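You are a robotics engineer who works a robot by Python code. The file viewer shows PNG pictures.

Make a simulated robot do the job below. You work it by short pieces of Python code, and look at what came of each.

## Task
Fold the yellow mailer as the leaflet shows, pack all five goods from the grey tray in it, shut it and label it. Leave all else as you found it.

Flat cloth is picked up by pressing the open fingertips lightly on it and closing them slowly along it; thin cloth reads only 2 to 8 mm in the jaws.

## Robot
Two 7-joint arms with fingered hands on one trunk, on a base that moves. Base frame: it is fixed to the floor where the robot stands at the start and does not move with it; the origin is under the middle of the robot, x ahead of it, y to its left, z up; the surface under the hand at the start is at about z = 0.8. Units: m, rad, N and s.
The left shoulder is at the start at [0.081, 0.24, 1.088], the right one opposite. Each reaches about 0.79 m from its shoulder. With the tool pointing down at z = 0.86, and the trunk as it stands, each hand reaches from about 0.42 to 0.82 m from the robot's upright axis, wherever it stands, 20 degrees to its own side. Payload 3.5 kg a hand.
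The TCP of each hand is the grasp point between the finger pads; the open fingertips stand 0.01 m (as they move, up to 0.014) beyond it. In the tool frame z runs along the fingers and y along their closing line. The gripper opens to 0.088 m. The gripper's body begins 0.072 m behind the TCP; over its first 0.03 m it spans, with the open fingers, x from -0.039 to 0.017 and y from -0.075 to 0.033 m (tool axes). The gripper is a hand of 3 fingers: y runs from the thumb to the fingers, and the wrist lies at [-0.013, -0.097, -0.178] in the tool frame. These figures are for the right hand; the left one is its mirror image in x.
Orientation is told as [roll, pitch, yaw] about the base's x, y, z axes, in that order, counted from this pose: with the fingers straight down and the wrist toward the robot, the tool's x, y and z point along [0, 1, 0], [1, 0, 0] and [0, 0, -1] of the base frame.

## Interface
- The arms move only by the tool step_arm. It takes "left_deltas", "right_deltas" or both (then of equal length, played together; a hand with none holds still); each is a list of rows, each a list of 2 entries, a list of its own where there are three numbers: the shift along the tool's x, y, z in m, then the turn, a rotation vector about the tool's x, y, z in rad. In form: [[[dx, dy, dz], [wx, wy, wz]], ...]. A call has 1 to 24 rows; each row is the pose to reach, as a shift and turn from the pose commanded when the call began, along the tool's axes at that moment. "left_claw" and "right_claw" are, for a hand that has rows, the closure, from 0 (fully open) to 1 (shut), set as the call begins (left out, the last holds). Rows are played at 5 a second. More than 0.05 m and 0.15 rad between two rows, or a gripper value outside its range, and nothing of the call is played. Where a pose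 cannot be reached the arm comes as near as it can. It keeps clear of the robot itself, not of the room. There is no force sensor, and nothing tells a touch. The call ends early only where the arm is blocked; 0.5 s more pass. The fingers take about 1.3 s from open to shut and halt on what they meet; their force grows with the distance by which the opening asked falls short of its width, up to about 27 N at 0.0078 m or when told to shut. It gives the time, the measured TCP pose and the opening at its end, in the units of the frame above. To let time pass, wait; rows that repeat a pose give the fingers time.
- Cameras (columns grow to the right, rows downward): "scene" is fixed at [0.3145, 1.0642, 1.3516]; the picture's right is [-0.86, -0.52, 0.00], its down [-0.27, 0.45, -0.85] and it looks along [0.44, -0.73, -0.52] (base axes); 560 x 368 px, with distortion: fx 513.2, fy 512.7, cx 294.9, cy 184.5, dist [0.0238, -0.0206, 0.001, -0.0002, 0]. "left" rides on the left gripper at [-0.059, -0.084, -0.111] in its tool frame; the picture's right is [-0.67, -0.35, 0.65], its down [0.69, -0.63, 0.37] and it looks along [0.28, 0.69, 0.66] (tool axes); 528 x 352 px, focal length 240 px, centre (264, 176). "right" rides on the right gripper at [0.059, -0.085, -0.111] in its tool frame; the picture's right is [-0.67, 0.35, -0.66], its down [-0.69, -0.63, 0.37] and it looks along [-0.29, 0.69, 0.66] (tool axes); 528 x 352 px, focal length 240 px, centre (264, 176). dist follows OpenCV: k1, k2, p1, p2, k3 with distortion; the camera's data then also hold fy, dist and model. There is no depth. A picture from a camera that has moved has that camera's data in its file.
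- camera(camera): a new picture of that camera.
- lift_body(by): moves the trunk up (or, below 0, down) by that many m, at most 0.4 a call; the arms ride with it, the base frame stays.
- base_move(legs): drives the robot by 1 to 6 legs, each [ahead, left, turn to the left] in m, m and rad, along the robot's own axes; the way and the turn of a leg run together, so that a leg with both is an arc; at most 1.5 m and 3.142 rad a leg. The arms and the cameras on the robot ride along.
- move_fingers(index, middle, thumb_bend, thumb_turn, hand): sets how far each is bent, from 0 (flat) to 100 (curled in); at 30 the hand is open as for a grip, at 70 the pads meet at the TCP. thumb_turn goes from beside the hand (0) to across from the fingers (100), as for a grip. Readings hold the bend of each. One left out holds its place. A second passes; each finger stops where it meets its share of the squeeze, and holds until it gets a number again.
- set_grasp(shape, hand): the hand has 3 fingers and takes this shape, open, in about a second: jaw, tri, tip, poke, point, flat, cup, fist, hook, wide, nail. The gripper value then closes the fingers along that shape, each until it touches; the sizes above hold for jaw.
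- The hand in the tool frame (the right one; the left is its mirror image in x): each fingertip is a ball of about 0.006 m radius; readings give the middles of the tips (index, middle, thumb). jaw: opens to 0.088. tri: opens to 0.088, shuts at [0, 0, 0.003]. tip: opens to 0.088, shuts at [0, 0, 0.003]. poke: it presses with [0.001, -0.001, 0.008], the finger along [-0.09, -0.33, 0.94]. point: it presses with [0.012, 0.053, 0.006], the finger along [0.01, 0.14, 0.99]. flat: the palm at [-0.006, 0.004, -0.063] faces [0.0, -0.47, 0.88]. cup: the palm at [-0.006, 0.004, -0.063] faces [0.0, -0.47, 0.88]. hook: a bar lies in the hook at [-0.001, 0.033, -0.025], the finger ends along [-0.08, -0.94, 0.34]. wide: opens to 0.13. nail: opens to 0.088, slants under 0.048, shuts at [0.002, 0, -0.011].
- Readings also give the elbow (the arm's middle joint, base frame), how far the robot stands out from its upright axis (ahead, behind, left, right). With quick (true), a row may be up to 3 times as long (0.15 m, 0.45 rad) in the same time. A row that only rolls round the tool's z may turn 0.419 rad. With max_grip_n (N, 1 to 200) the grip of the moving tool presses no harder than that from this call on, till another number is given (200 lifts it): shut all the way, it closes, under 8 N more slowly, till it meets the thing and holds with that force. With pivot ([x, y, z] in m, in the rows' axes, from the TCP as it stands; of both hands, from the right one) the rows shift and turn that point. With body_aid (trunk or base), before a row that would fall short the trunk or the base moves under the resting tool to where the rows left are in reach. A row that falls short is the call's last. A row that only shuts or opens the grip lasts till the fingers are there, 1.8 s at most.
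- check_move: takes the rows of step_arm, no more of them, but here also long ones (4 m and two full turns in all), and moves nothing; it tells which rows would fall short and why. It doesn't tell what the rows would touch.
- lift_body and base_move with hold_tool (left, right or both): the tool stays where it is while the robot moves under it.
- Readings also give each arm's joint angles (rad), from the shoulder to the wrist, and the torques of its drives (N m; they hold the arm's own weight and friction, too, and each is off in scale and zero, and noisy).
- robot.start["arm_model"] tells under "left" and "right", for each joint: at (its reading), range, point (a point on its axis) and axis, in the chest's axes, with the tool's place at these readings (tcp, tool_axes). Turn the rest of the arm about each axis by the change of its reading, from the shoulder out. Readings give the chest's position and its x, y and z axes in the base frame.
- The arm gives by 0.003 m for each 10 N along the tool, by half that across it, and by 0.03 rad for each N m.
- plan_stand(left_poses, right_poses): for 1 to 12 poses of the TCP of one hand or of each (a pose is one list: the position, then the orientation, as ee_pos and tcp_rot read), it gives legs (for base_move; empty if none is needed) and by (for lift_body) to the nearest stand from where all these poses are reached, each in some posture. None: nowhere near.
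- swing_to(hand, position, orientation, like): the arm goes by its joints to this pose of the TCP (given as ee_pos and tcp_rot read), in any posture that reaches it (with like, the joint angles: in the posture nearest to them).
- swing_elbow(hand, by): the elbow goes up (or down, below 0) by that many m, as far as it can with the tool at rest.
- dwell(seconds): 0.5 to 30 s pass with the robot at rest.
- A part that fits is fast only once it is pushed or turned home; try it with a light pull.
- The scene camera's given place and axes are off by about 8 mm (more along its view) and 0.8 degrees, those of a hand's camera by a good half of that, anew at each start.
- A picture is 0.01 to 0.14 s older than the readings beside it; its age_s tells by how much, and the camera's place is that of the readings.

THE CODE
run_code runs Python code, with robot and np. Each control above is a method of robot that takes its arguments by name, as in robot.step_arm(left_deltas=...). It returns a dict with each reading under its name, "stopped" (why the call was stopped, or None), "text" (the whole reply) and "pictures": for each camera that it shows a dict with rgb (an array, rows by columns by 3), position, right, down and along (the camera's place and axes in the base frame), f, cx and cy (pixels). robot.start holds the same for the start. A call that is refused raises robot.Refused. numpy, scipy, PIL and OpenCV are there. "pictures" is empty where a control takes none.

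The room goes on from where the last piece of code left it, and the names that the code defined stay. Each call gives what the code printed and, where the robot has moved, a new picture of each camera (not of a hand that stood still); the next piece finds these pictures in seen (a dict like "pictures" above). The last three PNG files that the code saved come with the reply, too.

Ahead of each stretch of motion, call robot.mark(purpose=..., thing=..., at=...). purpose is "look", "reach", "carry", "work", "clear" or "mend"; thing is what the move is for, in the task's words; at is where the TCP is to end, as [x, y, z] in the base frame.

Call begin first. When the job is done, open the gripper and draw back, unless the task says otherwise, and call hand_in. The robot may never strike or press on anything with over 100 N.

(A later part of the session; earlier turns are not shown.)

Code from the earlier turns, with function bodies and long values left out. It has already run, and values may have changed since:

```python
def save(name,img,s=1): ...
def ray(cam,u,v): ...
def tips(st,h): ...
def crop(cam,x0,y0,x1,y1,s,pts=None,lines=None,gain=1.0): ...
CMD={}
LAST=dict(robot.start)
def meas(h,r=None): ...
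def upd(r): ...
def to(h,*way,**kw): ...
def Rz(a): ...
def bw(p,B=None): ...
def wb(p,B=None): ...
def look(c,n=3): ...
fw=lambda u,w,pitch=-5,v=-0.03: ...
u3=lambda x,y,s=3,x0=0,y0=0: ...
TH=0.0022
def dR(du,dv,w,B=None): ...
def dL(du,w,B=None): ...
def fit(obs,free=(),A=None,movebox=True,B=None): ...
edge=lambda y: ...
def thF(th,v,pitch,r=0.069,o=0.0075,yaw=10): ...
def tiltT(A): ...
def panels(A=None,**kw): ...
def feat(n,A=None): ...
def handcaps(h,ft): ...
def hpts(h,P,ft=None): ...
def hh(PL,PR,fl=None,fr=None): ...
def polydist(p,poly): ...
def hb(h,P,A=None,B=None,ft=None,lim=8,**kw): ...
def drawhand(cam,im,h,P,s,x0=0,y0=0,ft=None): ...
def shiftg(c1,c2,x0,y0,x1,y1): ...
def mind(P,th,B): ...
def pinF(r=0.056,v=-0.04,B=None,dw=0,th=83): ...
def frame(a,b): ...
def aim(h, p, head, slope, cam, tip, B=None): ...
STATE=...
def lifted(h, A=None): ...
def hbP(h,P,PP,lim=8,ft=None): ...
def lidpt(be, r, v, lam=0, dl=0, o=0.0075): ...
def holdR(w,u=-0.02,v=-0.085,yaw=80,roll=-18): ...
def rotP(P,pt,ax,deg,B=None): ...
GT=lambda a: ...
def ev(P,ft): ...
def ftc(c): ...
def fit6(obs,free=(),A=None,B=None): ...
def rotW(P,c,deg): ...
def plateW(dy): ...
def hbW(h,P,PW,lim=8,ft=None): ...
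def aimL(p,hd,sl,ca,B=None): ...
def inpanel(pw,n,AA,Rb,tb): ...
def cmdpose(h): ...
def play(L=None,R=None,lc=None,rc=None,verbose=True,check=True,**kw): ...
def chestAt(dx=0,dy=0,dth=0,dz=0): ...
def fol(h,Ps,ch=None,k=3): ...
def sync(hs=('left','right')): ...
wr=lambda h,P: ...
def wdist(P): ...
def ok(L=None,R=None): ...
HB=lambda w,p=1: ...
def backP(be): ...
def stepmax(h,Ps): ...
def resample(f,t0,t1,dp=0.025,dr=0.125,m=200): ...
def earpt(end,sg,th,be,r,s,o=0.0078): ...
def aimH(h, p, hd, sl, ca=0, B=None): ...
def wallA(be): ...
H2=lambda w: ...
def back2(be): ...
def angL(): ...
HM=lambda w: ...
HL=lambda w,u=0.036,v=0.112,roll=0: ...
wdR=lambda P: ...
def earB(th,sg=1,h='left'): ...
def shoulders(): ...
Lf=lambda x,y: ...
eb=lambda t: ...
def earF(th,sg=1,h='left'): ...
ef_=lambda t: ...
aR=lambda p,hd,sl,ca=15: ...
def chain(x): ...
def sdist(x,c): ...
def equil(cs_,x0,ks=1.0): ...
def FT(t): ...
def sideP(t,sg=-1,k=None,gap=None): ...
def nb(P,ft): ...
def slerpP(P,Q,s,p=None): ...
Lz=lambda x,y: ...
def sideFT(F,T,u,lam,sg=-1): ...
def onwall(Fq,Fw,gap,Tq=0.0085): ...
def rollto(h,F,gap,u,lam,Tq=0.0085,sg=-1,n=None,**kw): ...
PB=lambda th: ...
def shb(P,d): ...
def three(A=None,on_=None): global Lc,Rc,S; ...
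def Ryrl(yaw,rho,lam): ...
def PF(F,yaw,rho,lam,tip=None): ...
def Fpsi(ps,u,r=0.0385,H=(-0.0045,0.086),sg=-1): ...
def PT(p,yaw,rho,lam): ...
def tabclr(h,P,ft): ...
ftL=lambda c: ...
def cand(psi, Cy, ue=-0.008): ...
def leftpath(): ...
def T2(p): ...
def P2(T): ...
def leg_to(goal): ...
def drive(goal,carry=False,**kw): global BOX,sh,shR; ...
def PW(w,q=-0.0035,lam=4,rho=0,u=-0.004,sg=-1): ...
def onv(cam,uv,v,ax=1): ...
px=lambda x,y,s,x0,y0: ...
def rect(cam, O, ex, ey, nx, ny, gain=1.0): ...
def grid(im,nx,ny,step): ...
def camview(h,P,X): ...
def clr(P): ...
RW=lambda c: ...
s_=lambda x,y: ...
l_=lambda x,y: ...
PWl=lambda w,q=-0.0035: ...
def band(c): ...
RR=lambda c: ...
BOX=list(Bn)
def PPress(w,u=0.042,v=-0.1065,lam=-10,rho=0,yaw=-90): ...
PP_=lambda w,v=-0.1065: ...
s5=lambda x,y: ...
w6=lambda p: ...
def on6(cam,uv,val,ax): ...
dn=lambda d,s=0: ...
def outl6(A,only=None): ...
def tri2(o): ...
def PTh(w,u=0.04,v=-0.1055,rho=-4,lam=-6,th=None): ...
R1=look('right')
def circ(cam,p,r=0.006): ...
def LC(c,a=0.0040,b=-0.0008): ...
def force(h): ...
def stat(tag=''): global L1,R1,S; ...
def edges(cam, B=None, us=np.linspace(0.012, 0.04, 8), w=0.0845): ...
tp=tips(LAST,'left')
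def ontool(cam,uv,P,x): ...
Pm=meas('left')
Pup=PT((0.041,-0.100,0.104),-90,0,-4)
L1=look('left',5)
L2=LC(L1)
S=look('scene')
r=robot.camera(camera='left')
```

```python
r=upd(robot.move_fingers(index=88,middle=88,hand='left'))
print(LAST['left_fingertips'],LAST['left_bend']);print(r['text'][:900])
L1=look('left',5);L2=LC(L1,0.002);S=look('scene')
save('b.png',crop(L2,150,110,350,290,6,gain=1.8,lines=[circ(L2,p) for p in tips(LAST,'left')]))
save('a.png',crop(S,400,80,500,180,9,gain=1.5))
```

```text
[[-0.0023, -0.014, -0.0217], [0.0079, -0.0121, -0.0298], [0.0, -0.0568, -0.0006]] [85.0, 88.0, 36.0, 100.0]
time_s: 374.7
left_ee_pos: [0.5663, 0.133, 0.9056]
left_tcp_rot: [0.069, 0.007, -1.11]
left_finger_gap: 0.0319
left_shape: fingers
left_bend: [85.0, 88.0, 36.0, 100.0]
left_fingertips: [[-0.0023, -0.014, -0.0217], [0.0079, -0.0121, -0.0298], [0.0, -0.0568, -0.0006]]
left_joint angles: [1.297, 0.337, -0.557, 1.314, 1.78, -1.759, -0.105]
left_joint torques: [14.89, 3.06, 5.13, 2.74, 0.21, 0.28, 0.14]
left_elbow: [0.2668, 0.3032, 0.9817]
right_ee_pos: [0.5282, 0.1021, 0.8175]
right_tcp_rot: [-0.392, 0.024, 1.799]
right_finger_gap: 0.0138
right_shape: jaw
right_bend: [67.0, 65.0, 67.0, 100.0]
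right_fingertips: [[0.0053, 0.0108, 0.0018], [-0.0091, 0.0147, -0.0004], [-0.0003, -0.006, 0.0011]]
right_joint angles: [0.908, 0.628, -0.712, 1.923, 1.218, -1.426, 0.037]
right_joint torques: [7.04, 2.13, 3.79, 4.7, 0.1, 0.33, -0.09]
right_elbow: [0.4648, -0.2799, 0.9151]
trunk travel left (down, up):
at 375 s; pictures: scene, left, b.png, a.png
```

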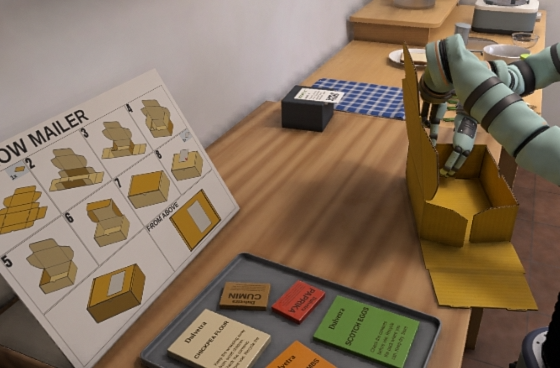

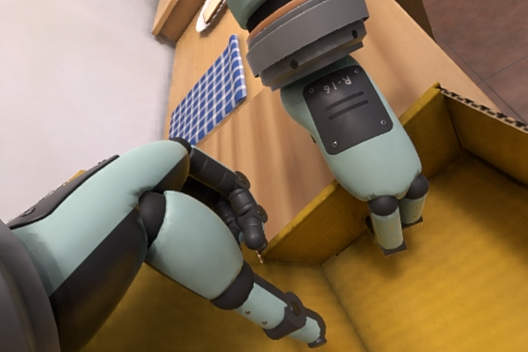

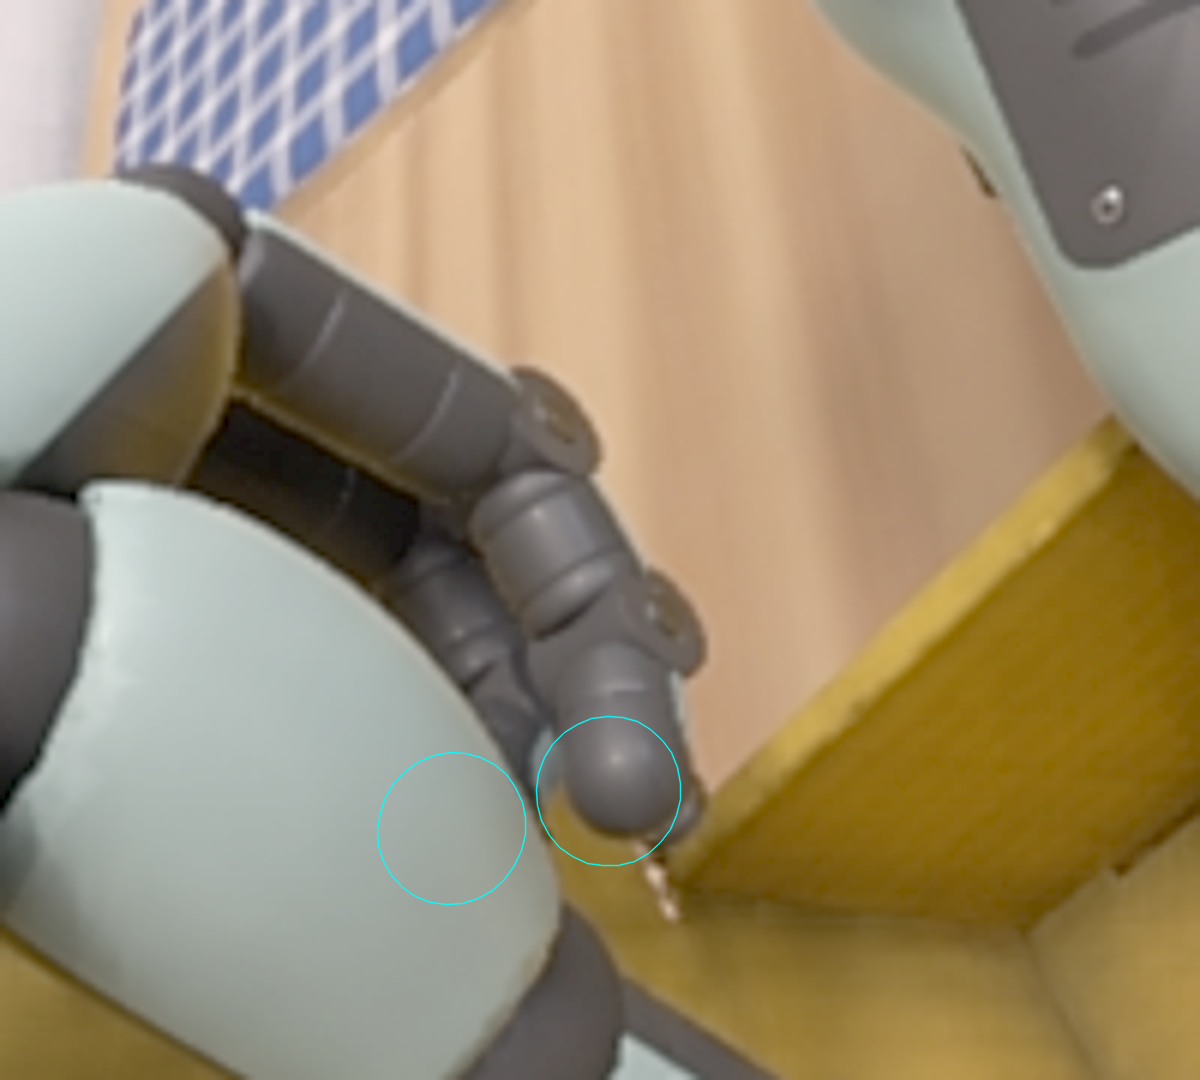

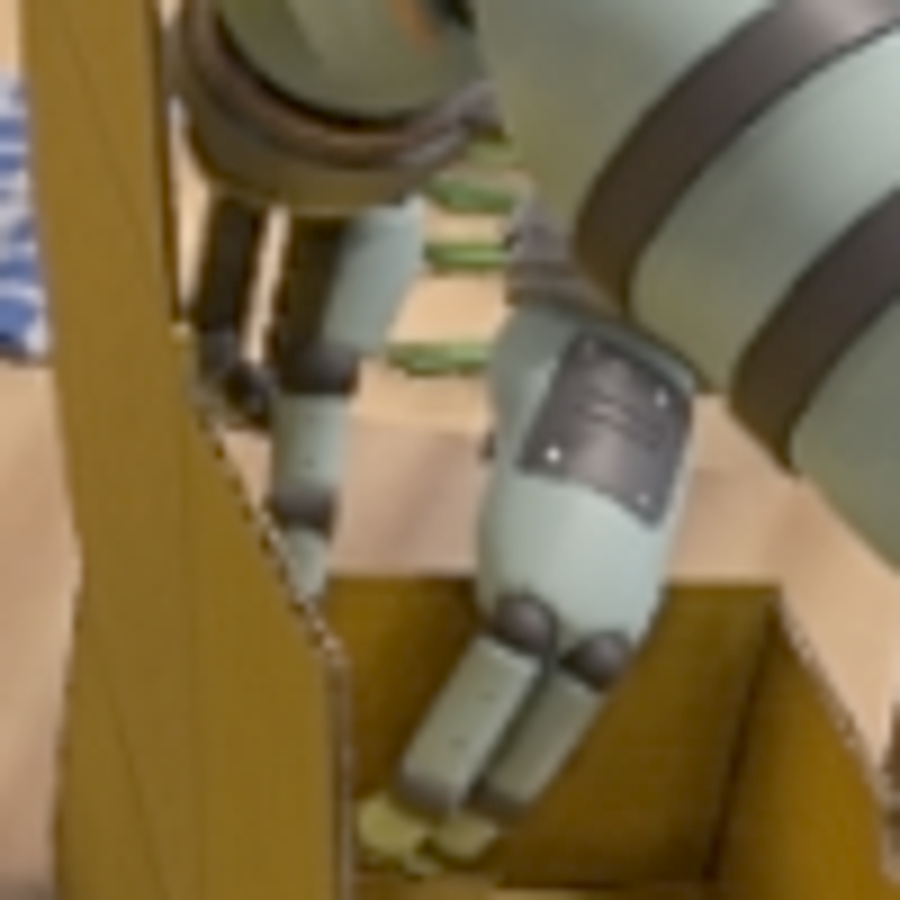

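```python
Pm=meas('left')
for cam in (L1,LC(L1,0.002),LC(L1)):
  for x in (-0.009,-0.012):
    a,b=[ontool(cam,px(*q,6,150,110),Pm,x+dx) for q,dx in [((548,415),0),((662,612),0.0015)]]
    print(x,np.round(a,4),np.round(b,4),'len',round(np.linalg.norm(b-a),4),'slope',round(np.degrees(np.arctan2(b[2]-a[2],a[1]-b[1])),1))
```

```text
-0.009 [-0.009   0.0258 -0.022 ] [-0.0075  0.0029 -0.0148] len 0.0241 slope 17.5
-0.012 [-0.012   0.0199 -0.027 ] [-0.0105 -0.0015 -0.0201] len 0.0226 slope 18.0
-0.009 [-0.009   0.0294 -0.0178] [-0.0075  0.0056 -0.0104] len 0.025 slope 17.3
-0.012 [-0.012   0.0235 -0.0228] [-0.0105  0.0011 -0.0157] len 0.0235 slope 17.7
-0.009 [-0.009   0.0314 -0.0142] [-0.0075  0.0069 -0.0067] len 0.0256 slope 17.1
-0.012 [-0.012   0.0254 -0.0193] [-0.0105  0.0024 -0.012 ] len 0.0242 slope 17.5
at 375 s; pictures: none, as the robot has not moved
```

```python
KN=np.array([0.003,0.015,-0.010])
def PK(w,u=0.043,v=-0.1055,rho=-5,lam=-3,yaw=-90):
    R=Rz(BOX[2])@Ryrl(yaw,rho,lam);return (bw((u,v,w))-R@KN-np.array([0.0025,-0.0008,0.0004]),R)
P=PK(0.0845);print(hh(P,meas('right')),hb('left',P,STATE,lim=12),wdist(P))
robot.mark(purpose='work',thing='press the top of the right inner wall down',at=[float(a) for a in P[0]])
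play(L=to('left',PK(0.097),dp=0.012)+[PK(w) for w in (0.090,0.085,0.0805,0.0805)])
stat('20N');print(LAST['left_fingertips'])
save('b.png',crop(L1,180,150,400,310,5.5,gain=1.5));save('c.png',crop(R1,280,80,400,190,8,gain=1.2));save('a.png',crop(S,400,80,500,180,9,gain=1.5))
```

```text
(26, 'ix2', 'palm') {'lid:ring': 9, 'sR:mid1': 8, 'sR:mid2': 9, 'pR:ix2': 11, 'pR:mid1': 9, 'pR:mid2': 9, 'iR:ix2': 10, 'iR:mid1': 10, 'iR:mid2': 8} 0.515691661667837
  left p [0.5588 0.1417 0.8727] err mm [ 2.6 -1.1  1.4] rot [-0.     0.005 -0.   ] gap 0.0347 bend [88.0, 88.0, 36.0, 100.0] tq [14.37, 2.6, 5.0, 3.08, 0.16, 0.28, 0.15]
20N F on L (box) [-1.1 -1.   3.3] F on R [-0.2  6.5 -5.8] band [328.5  348.25  19.75] thumbL [ 0.0405 -0.0334  0.0783] [88.0, 88.0, 36.0, 100.0] tipsR [[-0.0062, -0.1004, 0.0135], [0.0069, -0.0993, 0.0209], [-0.0053, -0.1178, 0.0166]]
[[-0.0028, -0.0143, -0.0284], [0.0079, -0.0121, -0.0298], [0.0, -0.0568, -0.0006]]
at 376 s; pictures: scene, left, b.png, c.png, a.png
```

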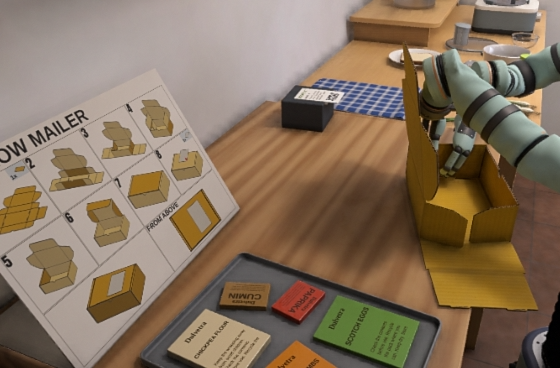

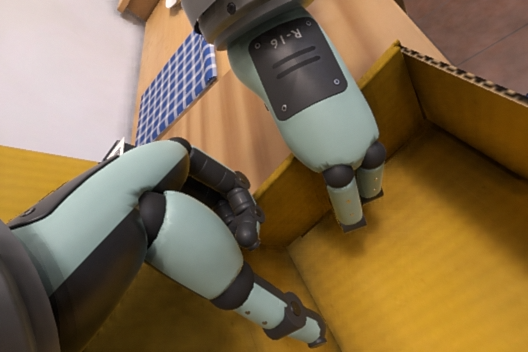

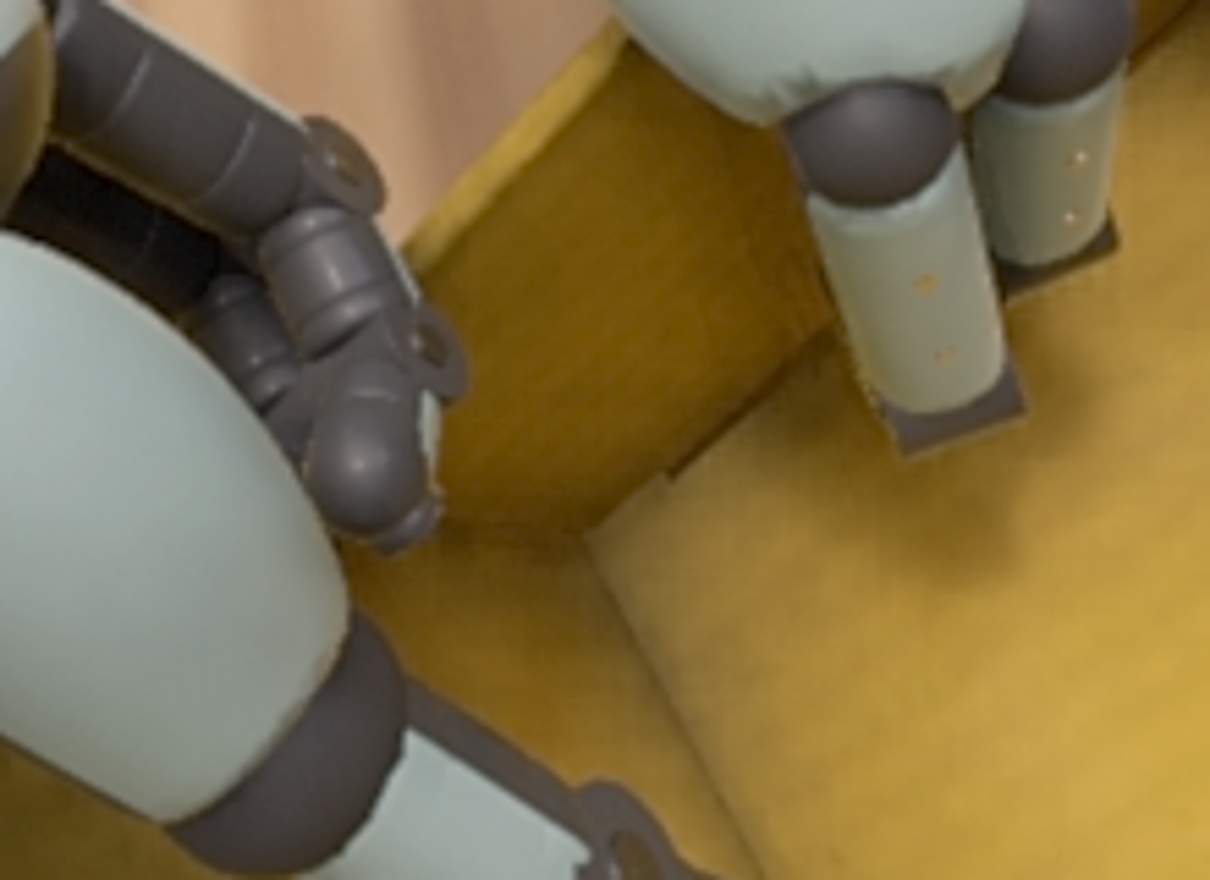

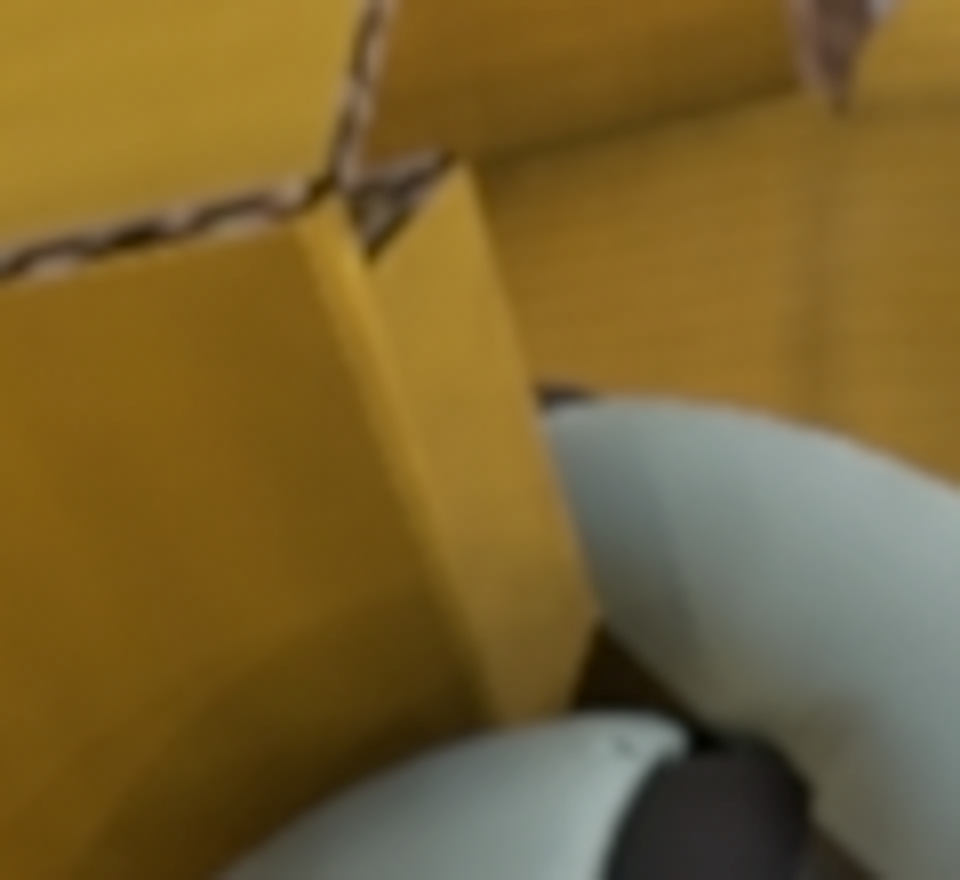

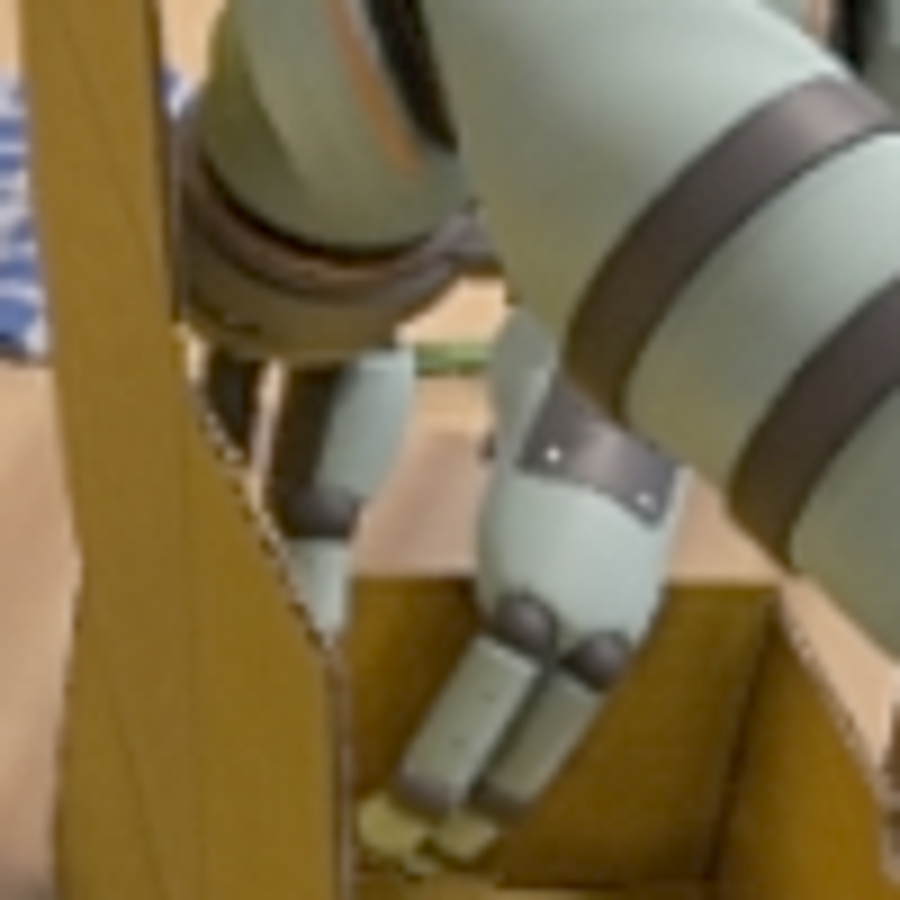

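```python
Pm=meas('left');cam=LC(L1,0.0025)
a,b=[ontool(cam,px(*q,5.5,180,150),Pm,x) for q,x in [((345,165),-0.011),((432,345),-0.009)]];print('pins',np.round(a,4),np.round(b,4),np.round(wb(Pm[0]+Pm[1]@a),4),np.round(wb(Pm[0]+Pm[1]@b),4))
print('ridge',[np.round(onv(cam,px(*q,5.5,180,150),0.0845,2)[:2],4).tolist() for q in [(625,48),(520,170),(428,268)]])
```

```text
pins [-0.011   0.0237 -0.021 ] [-0.009   0.0004 -0.0162] [ 0.0285 -0.1154  0.0909] [ 0.0307 -0.0918  0.0884]
ridge [[-0.0026, -0.1031], [0.014, -0.1022], [0.0291, -0.1021]]
at 376 s; pictures: none, as the robot has not moved
```

```python
play(L=[PK(w,v=-0.1045) for w in (0.077,0.074,0.071,0.071)])
stat('25N');print(LAST['left_fingertips'])
save('b.png',crop(L1,180,150,400,310,5.5,gain=1.5));save('c.png',crop(R1,280,80,400,190,8,gain=1.2))
```

```text
left p [0.5593 0.1419 0.8673] err mm [ 3.6 -1.8  5.5] rot [-0.004 -0.007  0.   ] gap 0.0347 bend [88.0, 88.0, 36.0, 100.0] tq [8.75, 2.61, 1.87, 0.86, -0.32, -0.44, 0.04]
25N F on L (box) [ 3.3 -6.9 16.9] F on R [-2.   5.9 -6.4] band [331. 348.  17.] thumbL [ 0.041  -0.0334  0.0724] [88.0, 88.0, 36.0, 100.0] tipsR [[-0.0064, -0.1005, 0.0134], [0.0067, -0.0994, 0.0208], [-0.0055, -0.1179, 0.0165]]
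[[-0.0028, -0.0143, -0.0284], [0.0086, -0.0118, -0.0287], [0.0, -0.0568, -0.0006]]
at 377 s; pictures: scene, left, b.png, c.png
```

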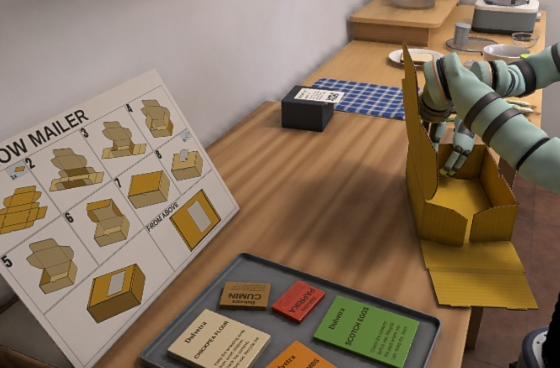

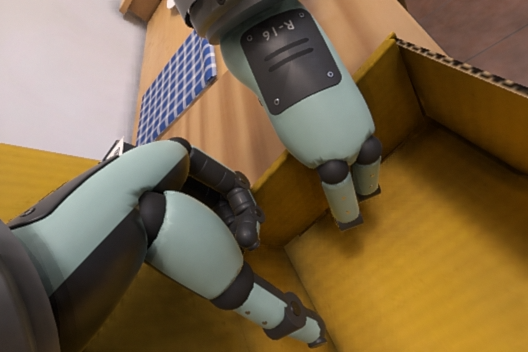

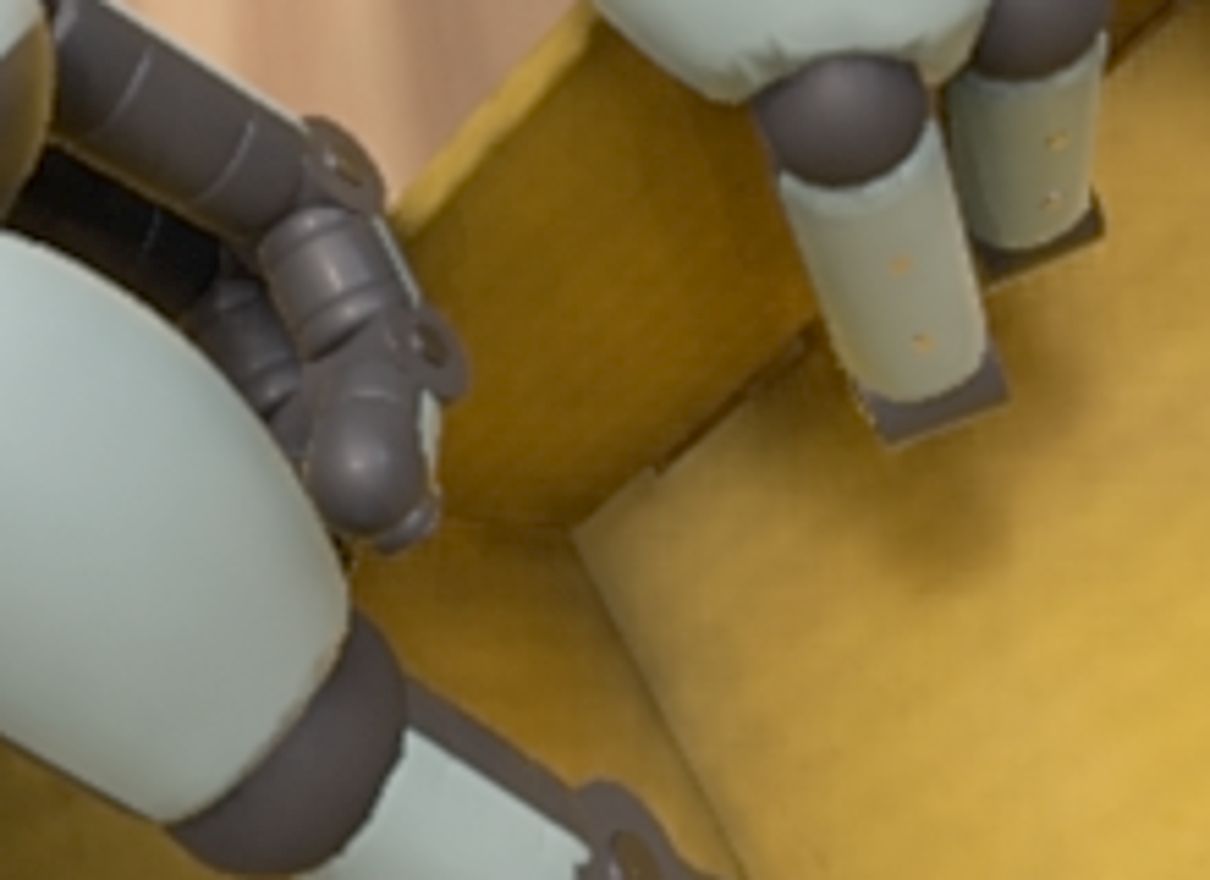

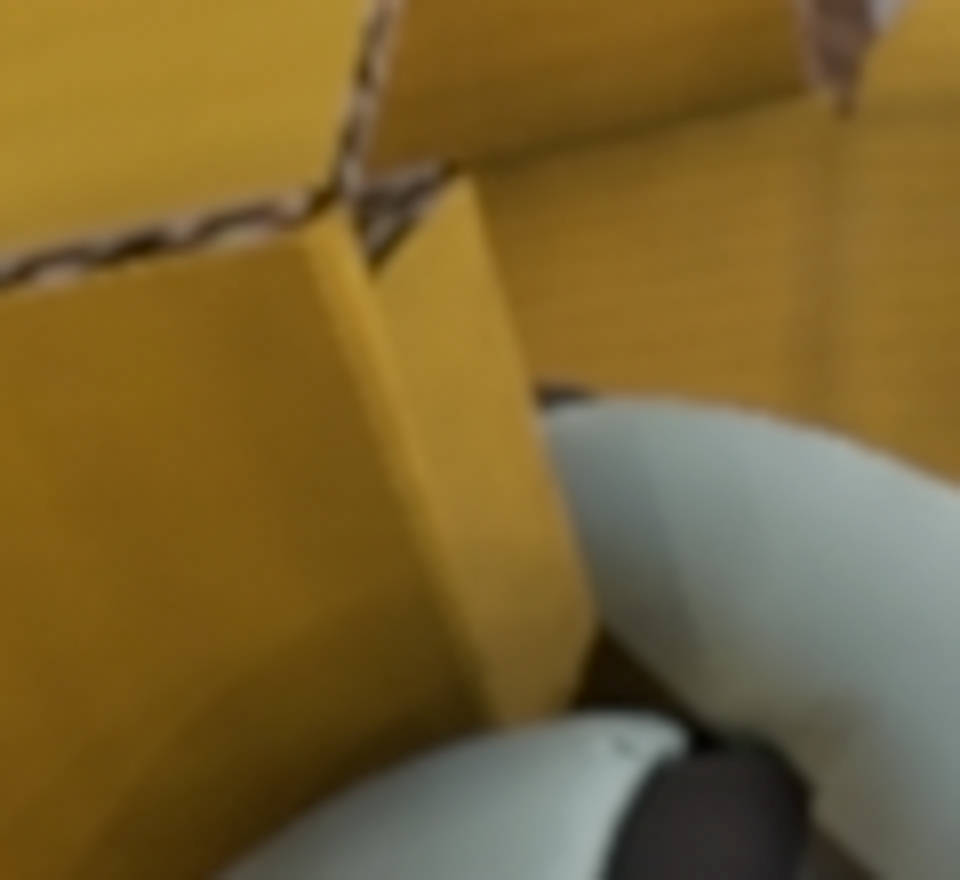

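```python
play(L=[PK(w,v=-0.1048) for w in (0.068,0.0655,0.063,0.063)])
stat('42N');print(LAST['left_fingertips'])
save('b.png',crop(L1,180,150,400,310,5.5,gain=1.5));save('c.png',crop(R1,280,80,400,190,8,gain=1.2))
```

```text
left p [0.5604 0.1428 0.864 ] err mm [ 4.5 -0.6 10.2] rot [-0.012 -0.015  0.003] gap 0.0347 bend [88.0, 88.0, 36.0, 100.0] tq [2.39, -0.38, -3.3, -1.0, 0.09, -1.37, 0.1]
42N F on L (box) [13.5 -1.9 33.1] F on R [-1.4 -0.4 -5.6] band [330. 344.  14.] thumbL [ 0.0422 -0.0331  0.0686] [88.0, 88.0, 36.0, 100.0] tipsR [[-0.0063, -0.1014, 0.0135], [0.007, -0.1015, 0.0192], [-0.0047, -0.1186, 0.0174]]
[[-0.0028, -0.0143, -0.0284], [0.0101, -0.012, -0.0303], [0.0, -0.0568, -0.0006]]
at 379 s; pictures: scene, b.png, c.png
```

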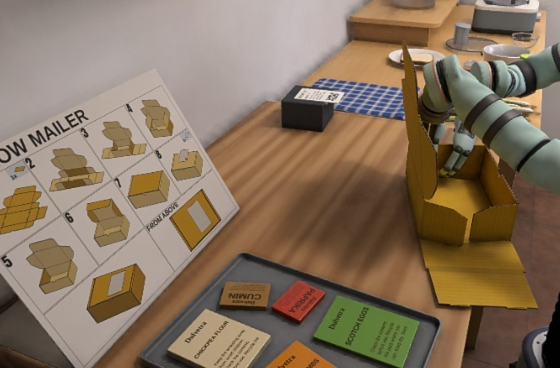

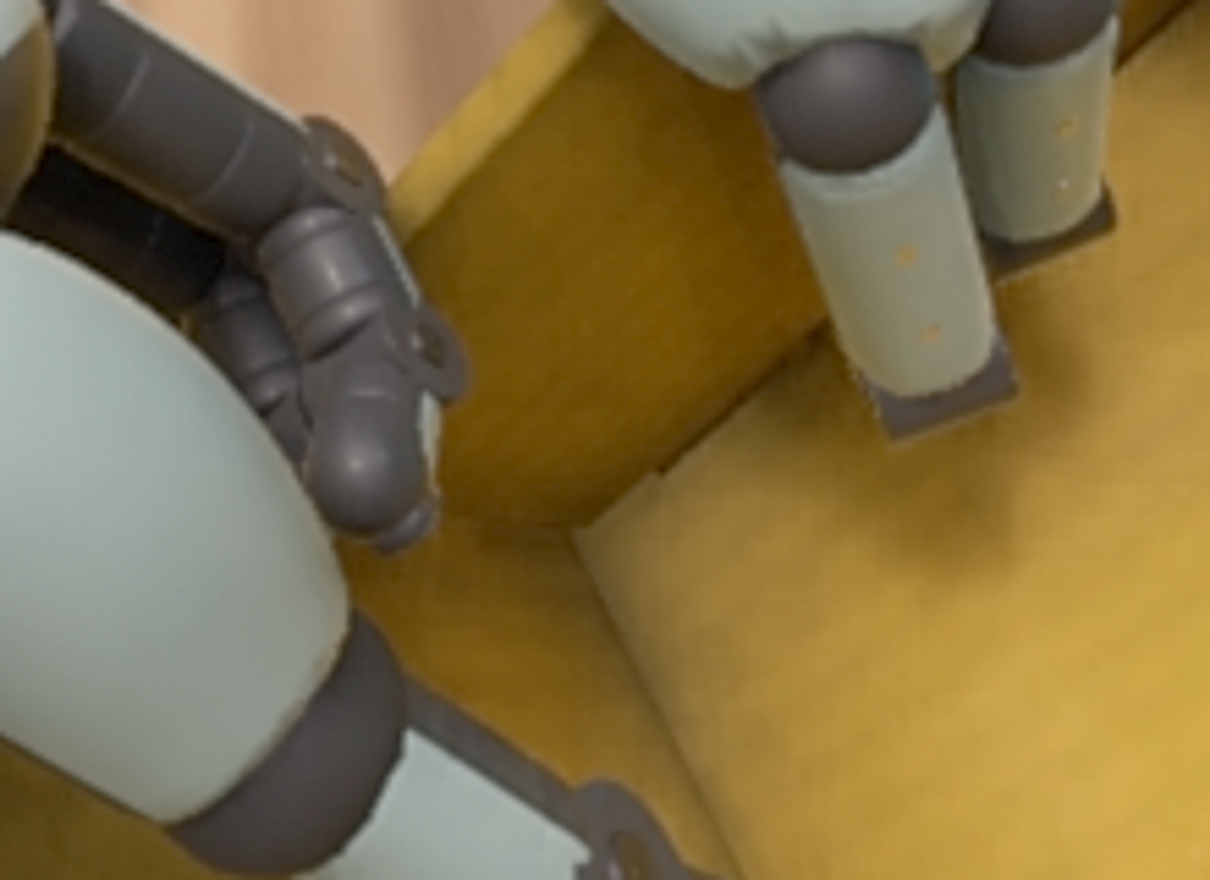

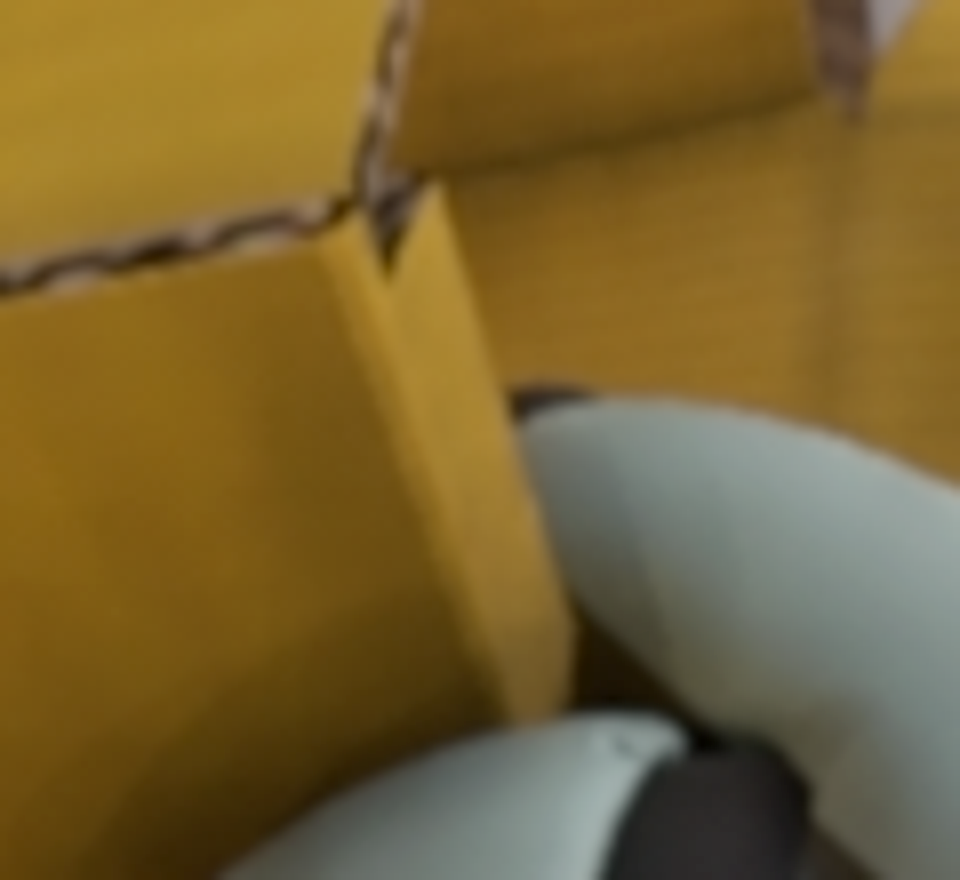

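```python
play(L=[PK(w,u=0.0442,v=-0.1048) for w in (0.060,0.0575,0.0575,0.0575)])
stat('48N');print(LAST['left_fingertips'])
save('b.png',crop(L1,180,150,400,310,5.5,gain=1.5));save('c.png',crop(R1,280,80,400,190,8,gain=1.2))
```

```text
left p [0.5602 0.1412 0.8639] err mm [ 3.3 -2.7 15.6] rot [-0.019 -0.02   0.003] gap 0.0347 bend [88.0, 89.0, 36.0, 100.0] tq [-1.6, 1.47, -4.9, -2.93, -0.97, -2.34, 0.07]
48N F on L (box) [  0.8 -10.   50.6] F on R [-5.5 16.7 -6.9] band [330.75 345.    14.25] thumbL [ 0.0413 -0.0344  0.068 ] [88.0, 89.0, 36.0, 100.0] tipsR [[-0.0069, -0.0981, 0.0124], [0.0074, -0.099, 0.0199], [-0.0065, -0.1148, 0.0174]]
[[-0.0028, -0.0143, -0.0284], [0.0099, -0.0128, -0.032], [0.0, -0.0568, -0.0006]]
at 380 s; pictures: scene, b.png, c.png
```

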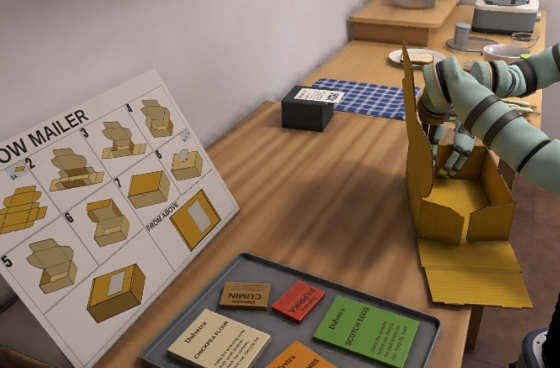

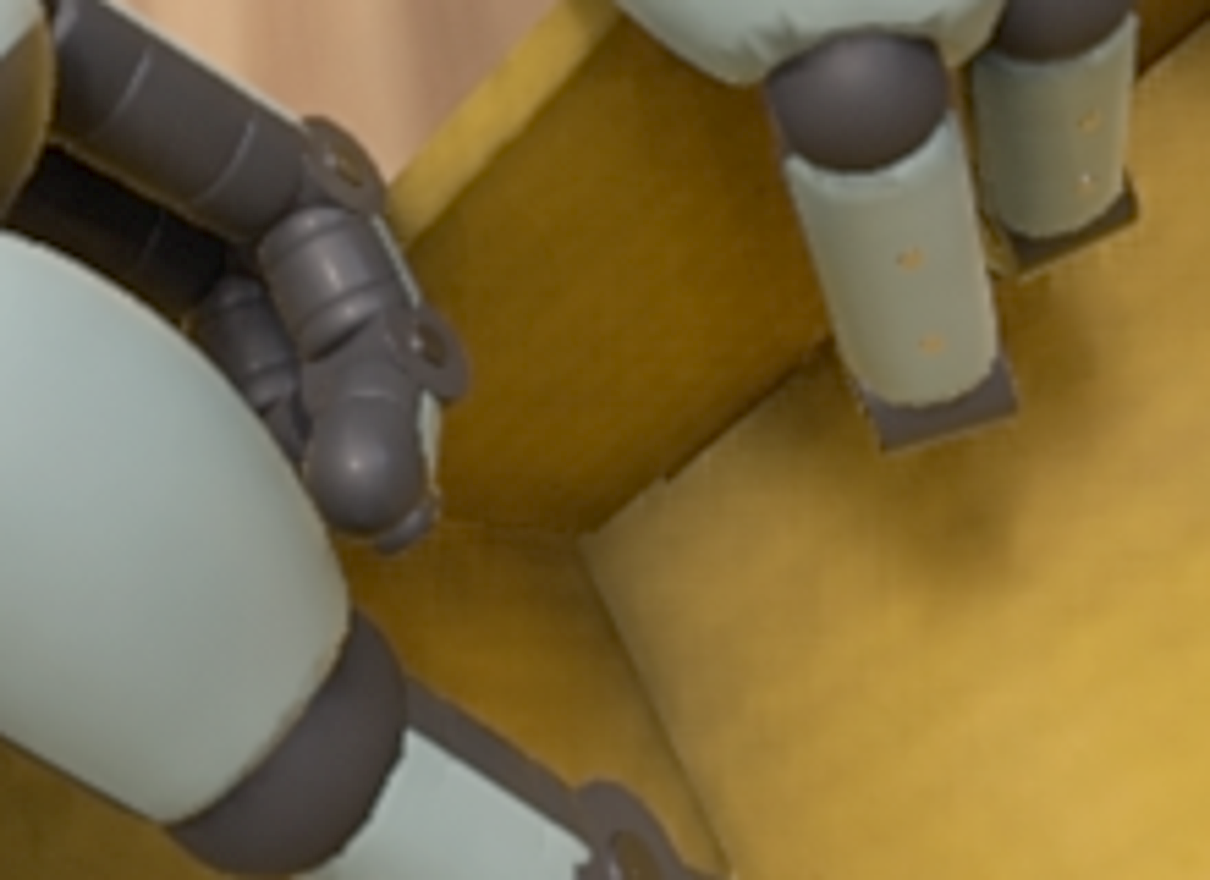

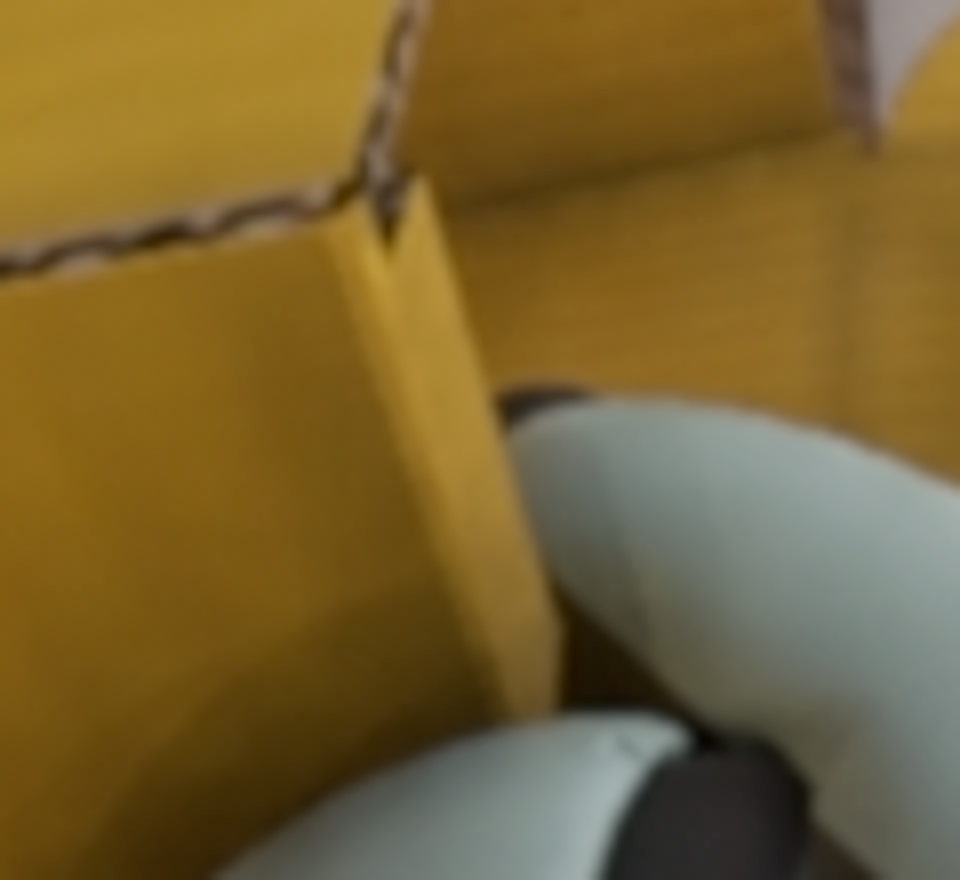

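```python
robot.mark(purpose='clear',thing='let go of the right inner wall',at=[float(a) for a in CMD['right'][0]])
play(R=[CMD['right']],rc=0.55)
stat('open')
save('b.png',crop(L1,180,100,440,310,5,gain=1.5));save('c.png',crop(R1,280,80,400,190,8,gain=1.2));save('a.png',crop(S,400,100,520,220,8,gain=1.5))
```

```text
right p [0.5283 0.1026 0.8182] err mm [ 2.9 -0.6 -0.2] rot [-0.002 -0.    -0.001] gap 0.04 bend [52.0, 52.0, 51.0, 100.0] tq [6.97, 2.39, 3.46, 4.54, 0.04, 0.11, -0.11]
open F on L (box) [  9.  -21.2  44.7] F on R [ 2.7  8.9 -2.5] band [335.5  343.75   8.25] thumbL [ 0.0426 -0.0361  0.0665] [88.0, 89.0, 36.0, 100.0] tipsR [[-0.0013, -0.085, 0.013], [0.0113, -0.0883, 0.0178], [-0.0106, -0.1367, 0.0164]]
at 382 s; pictures: scene, right, b.png, c.png, a.png
```

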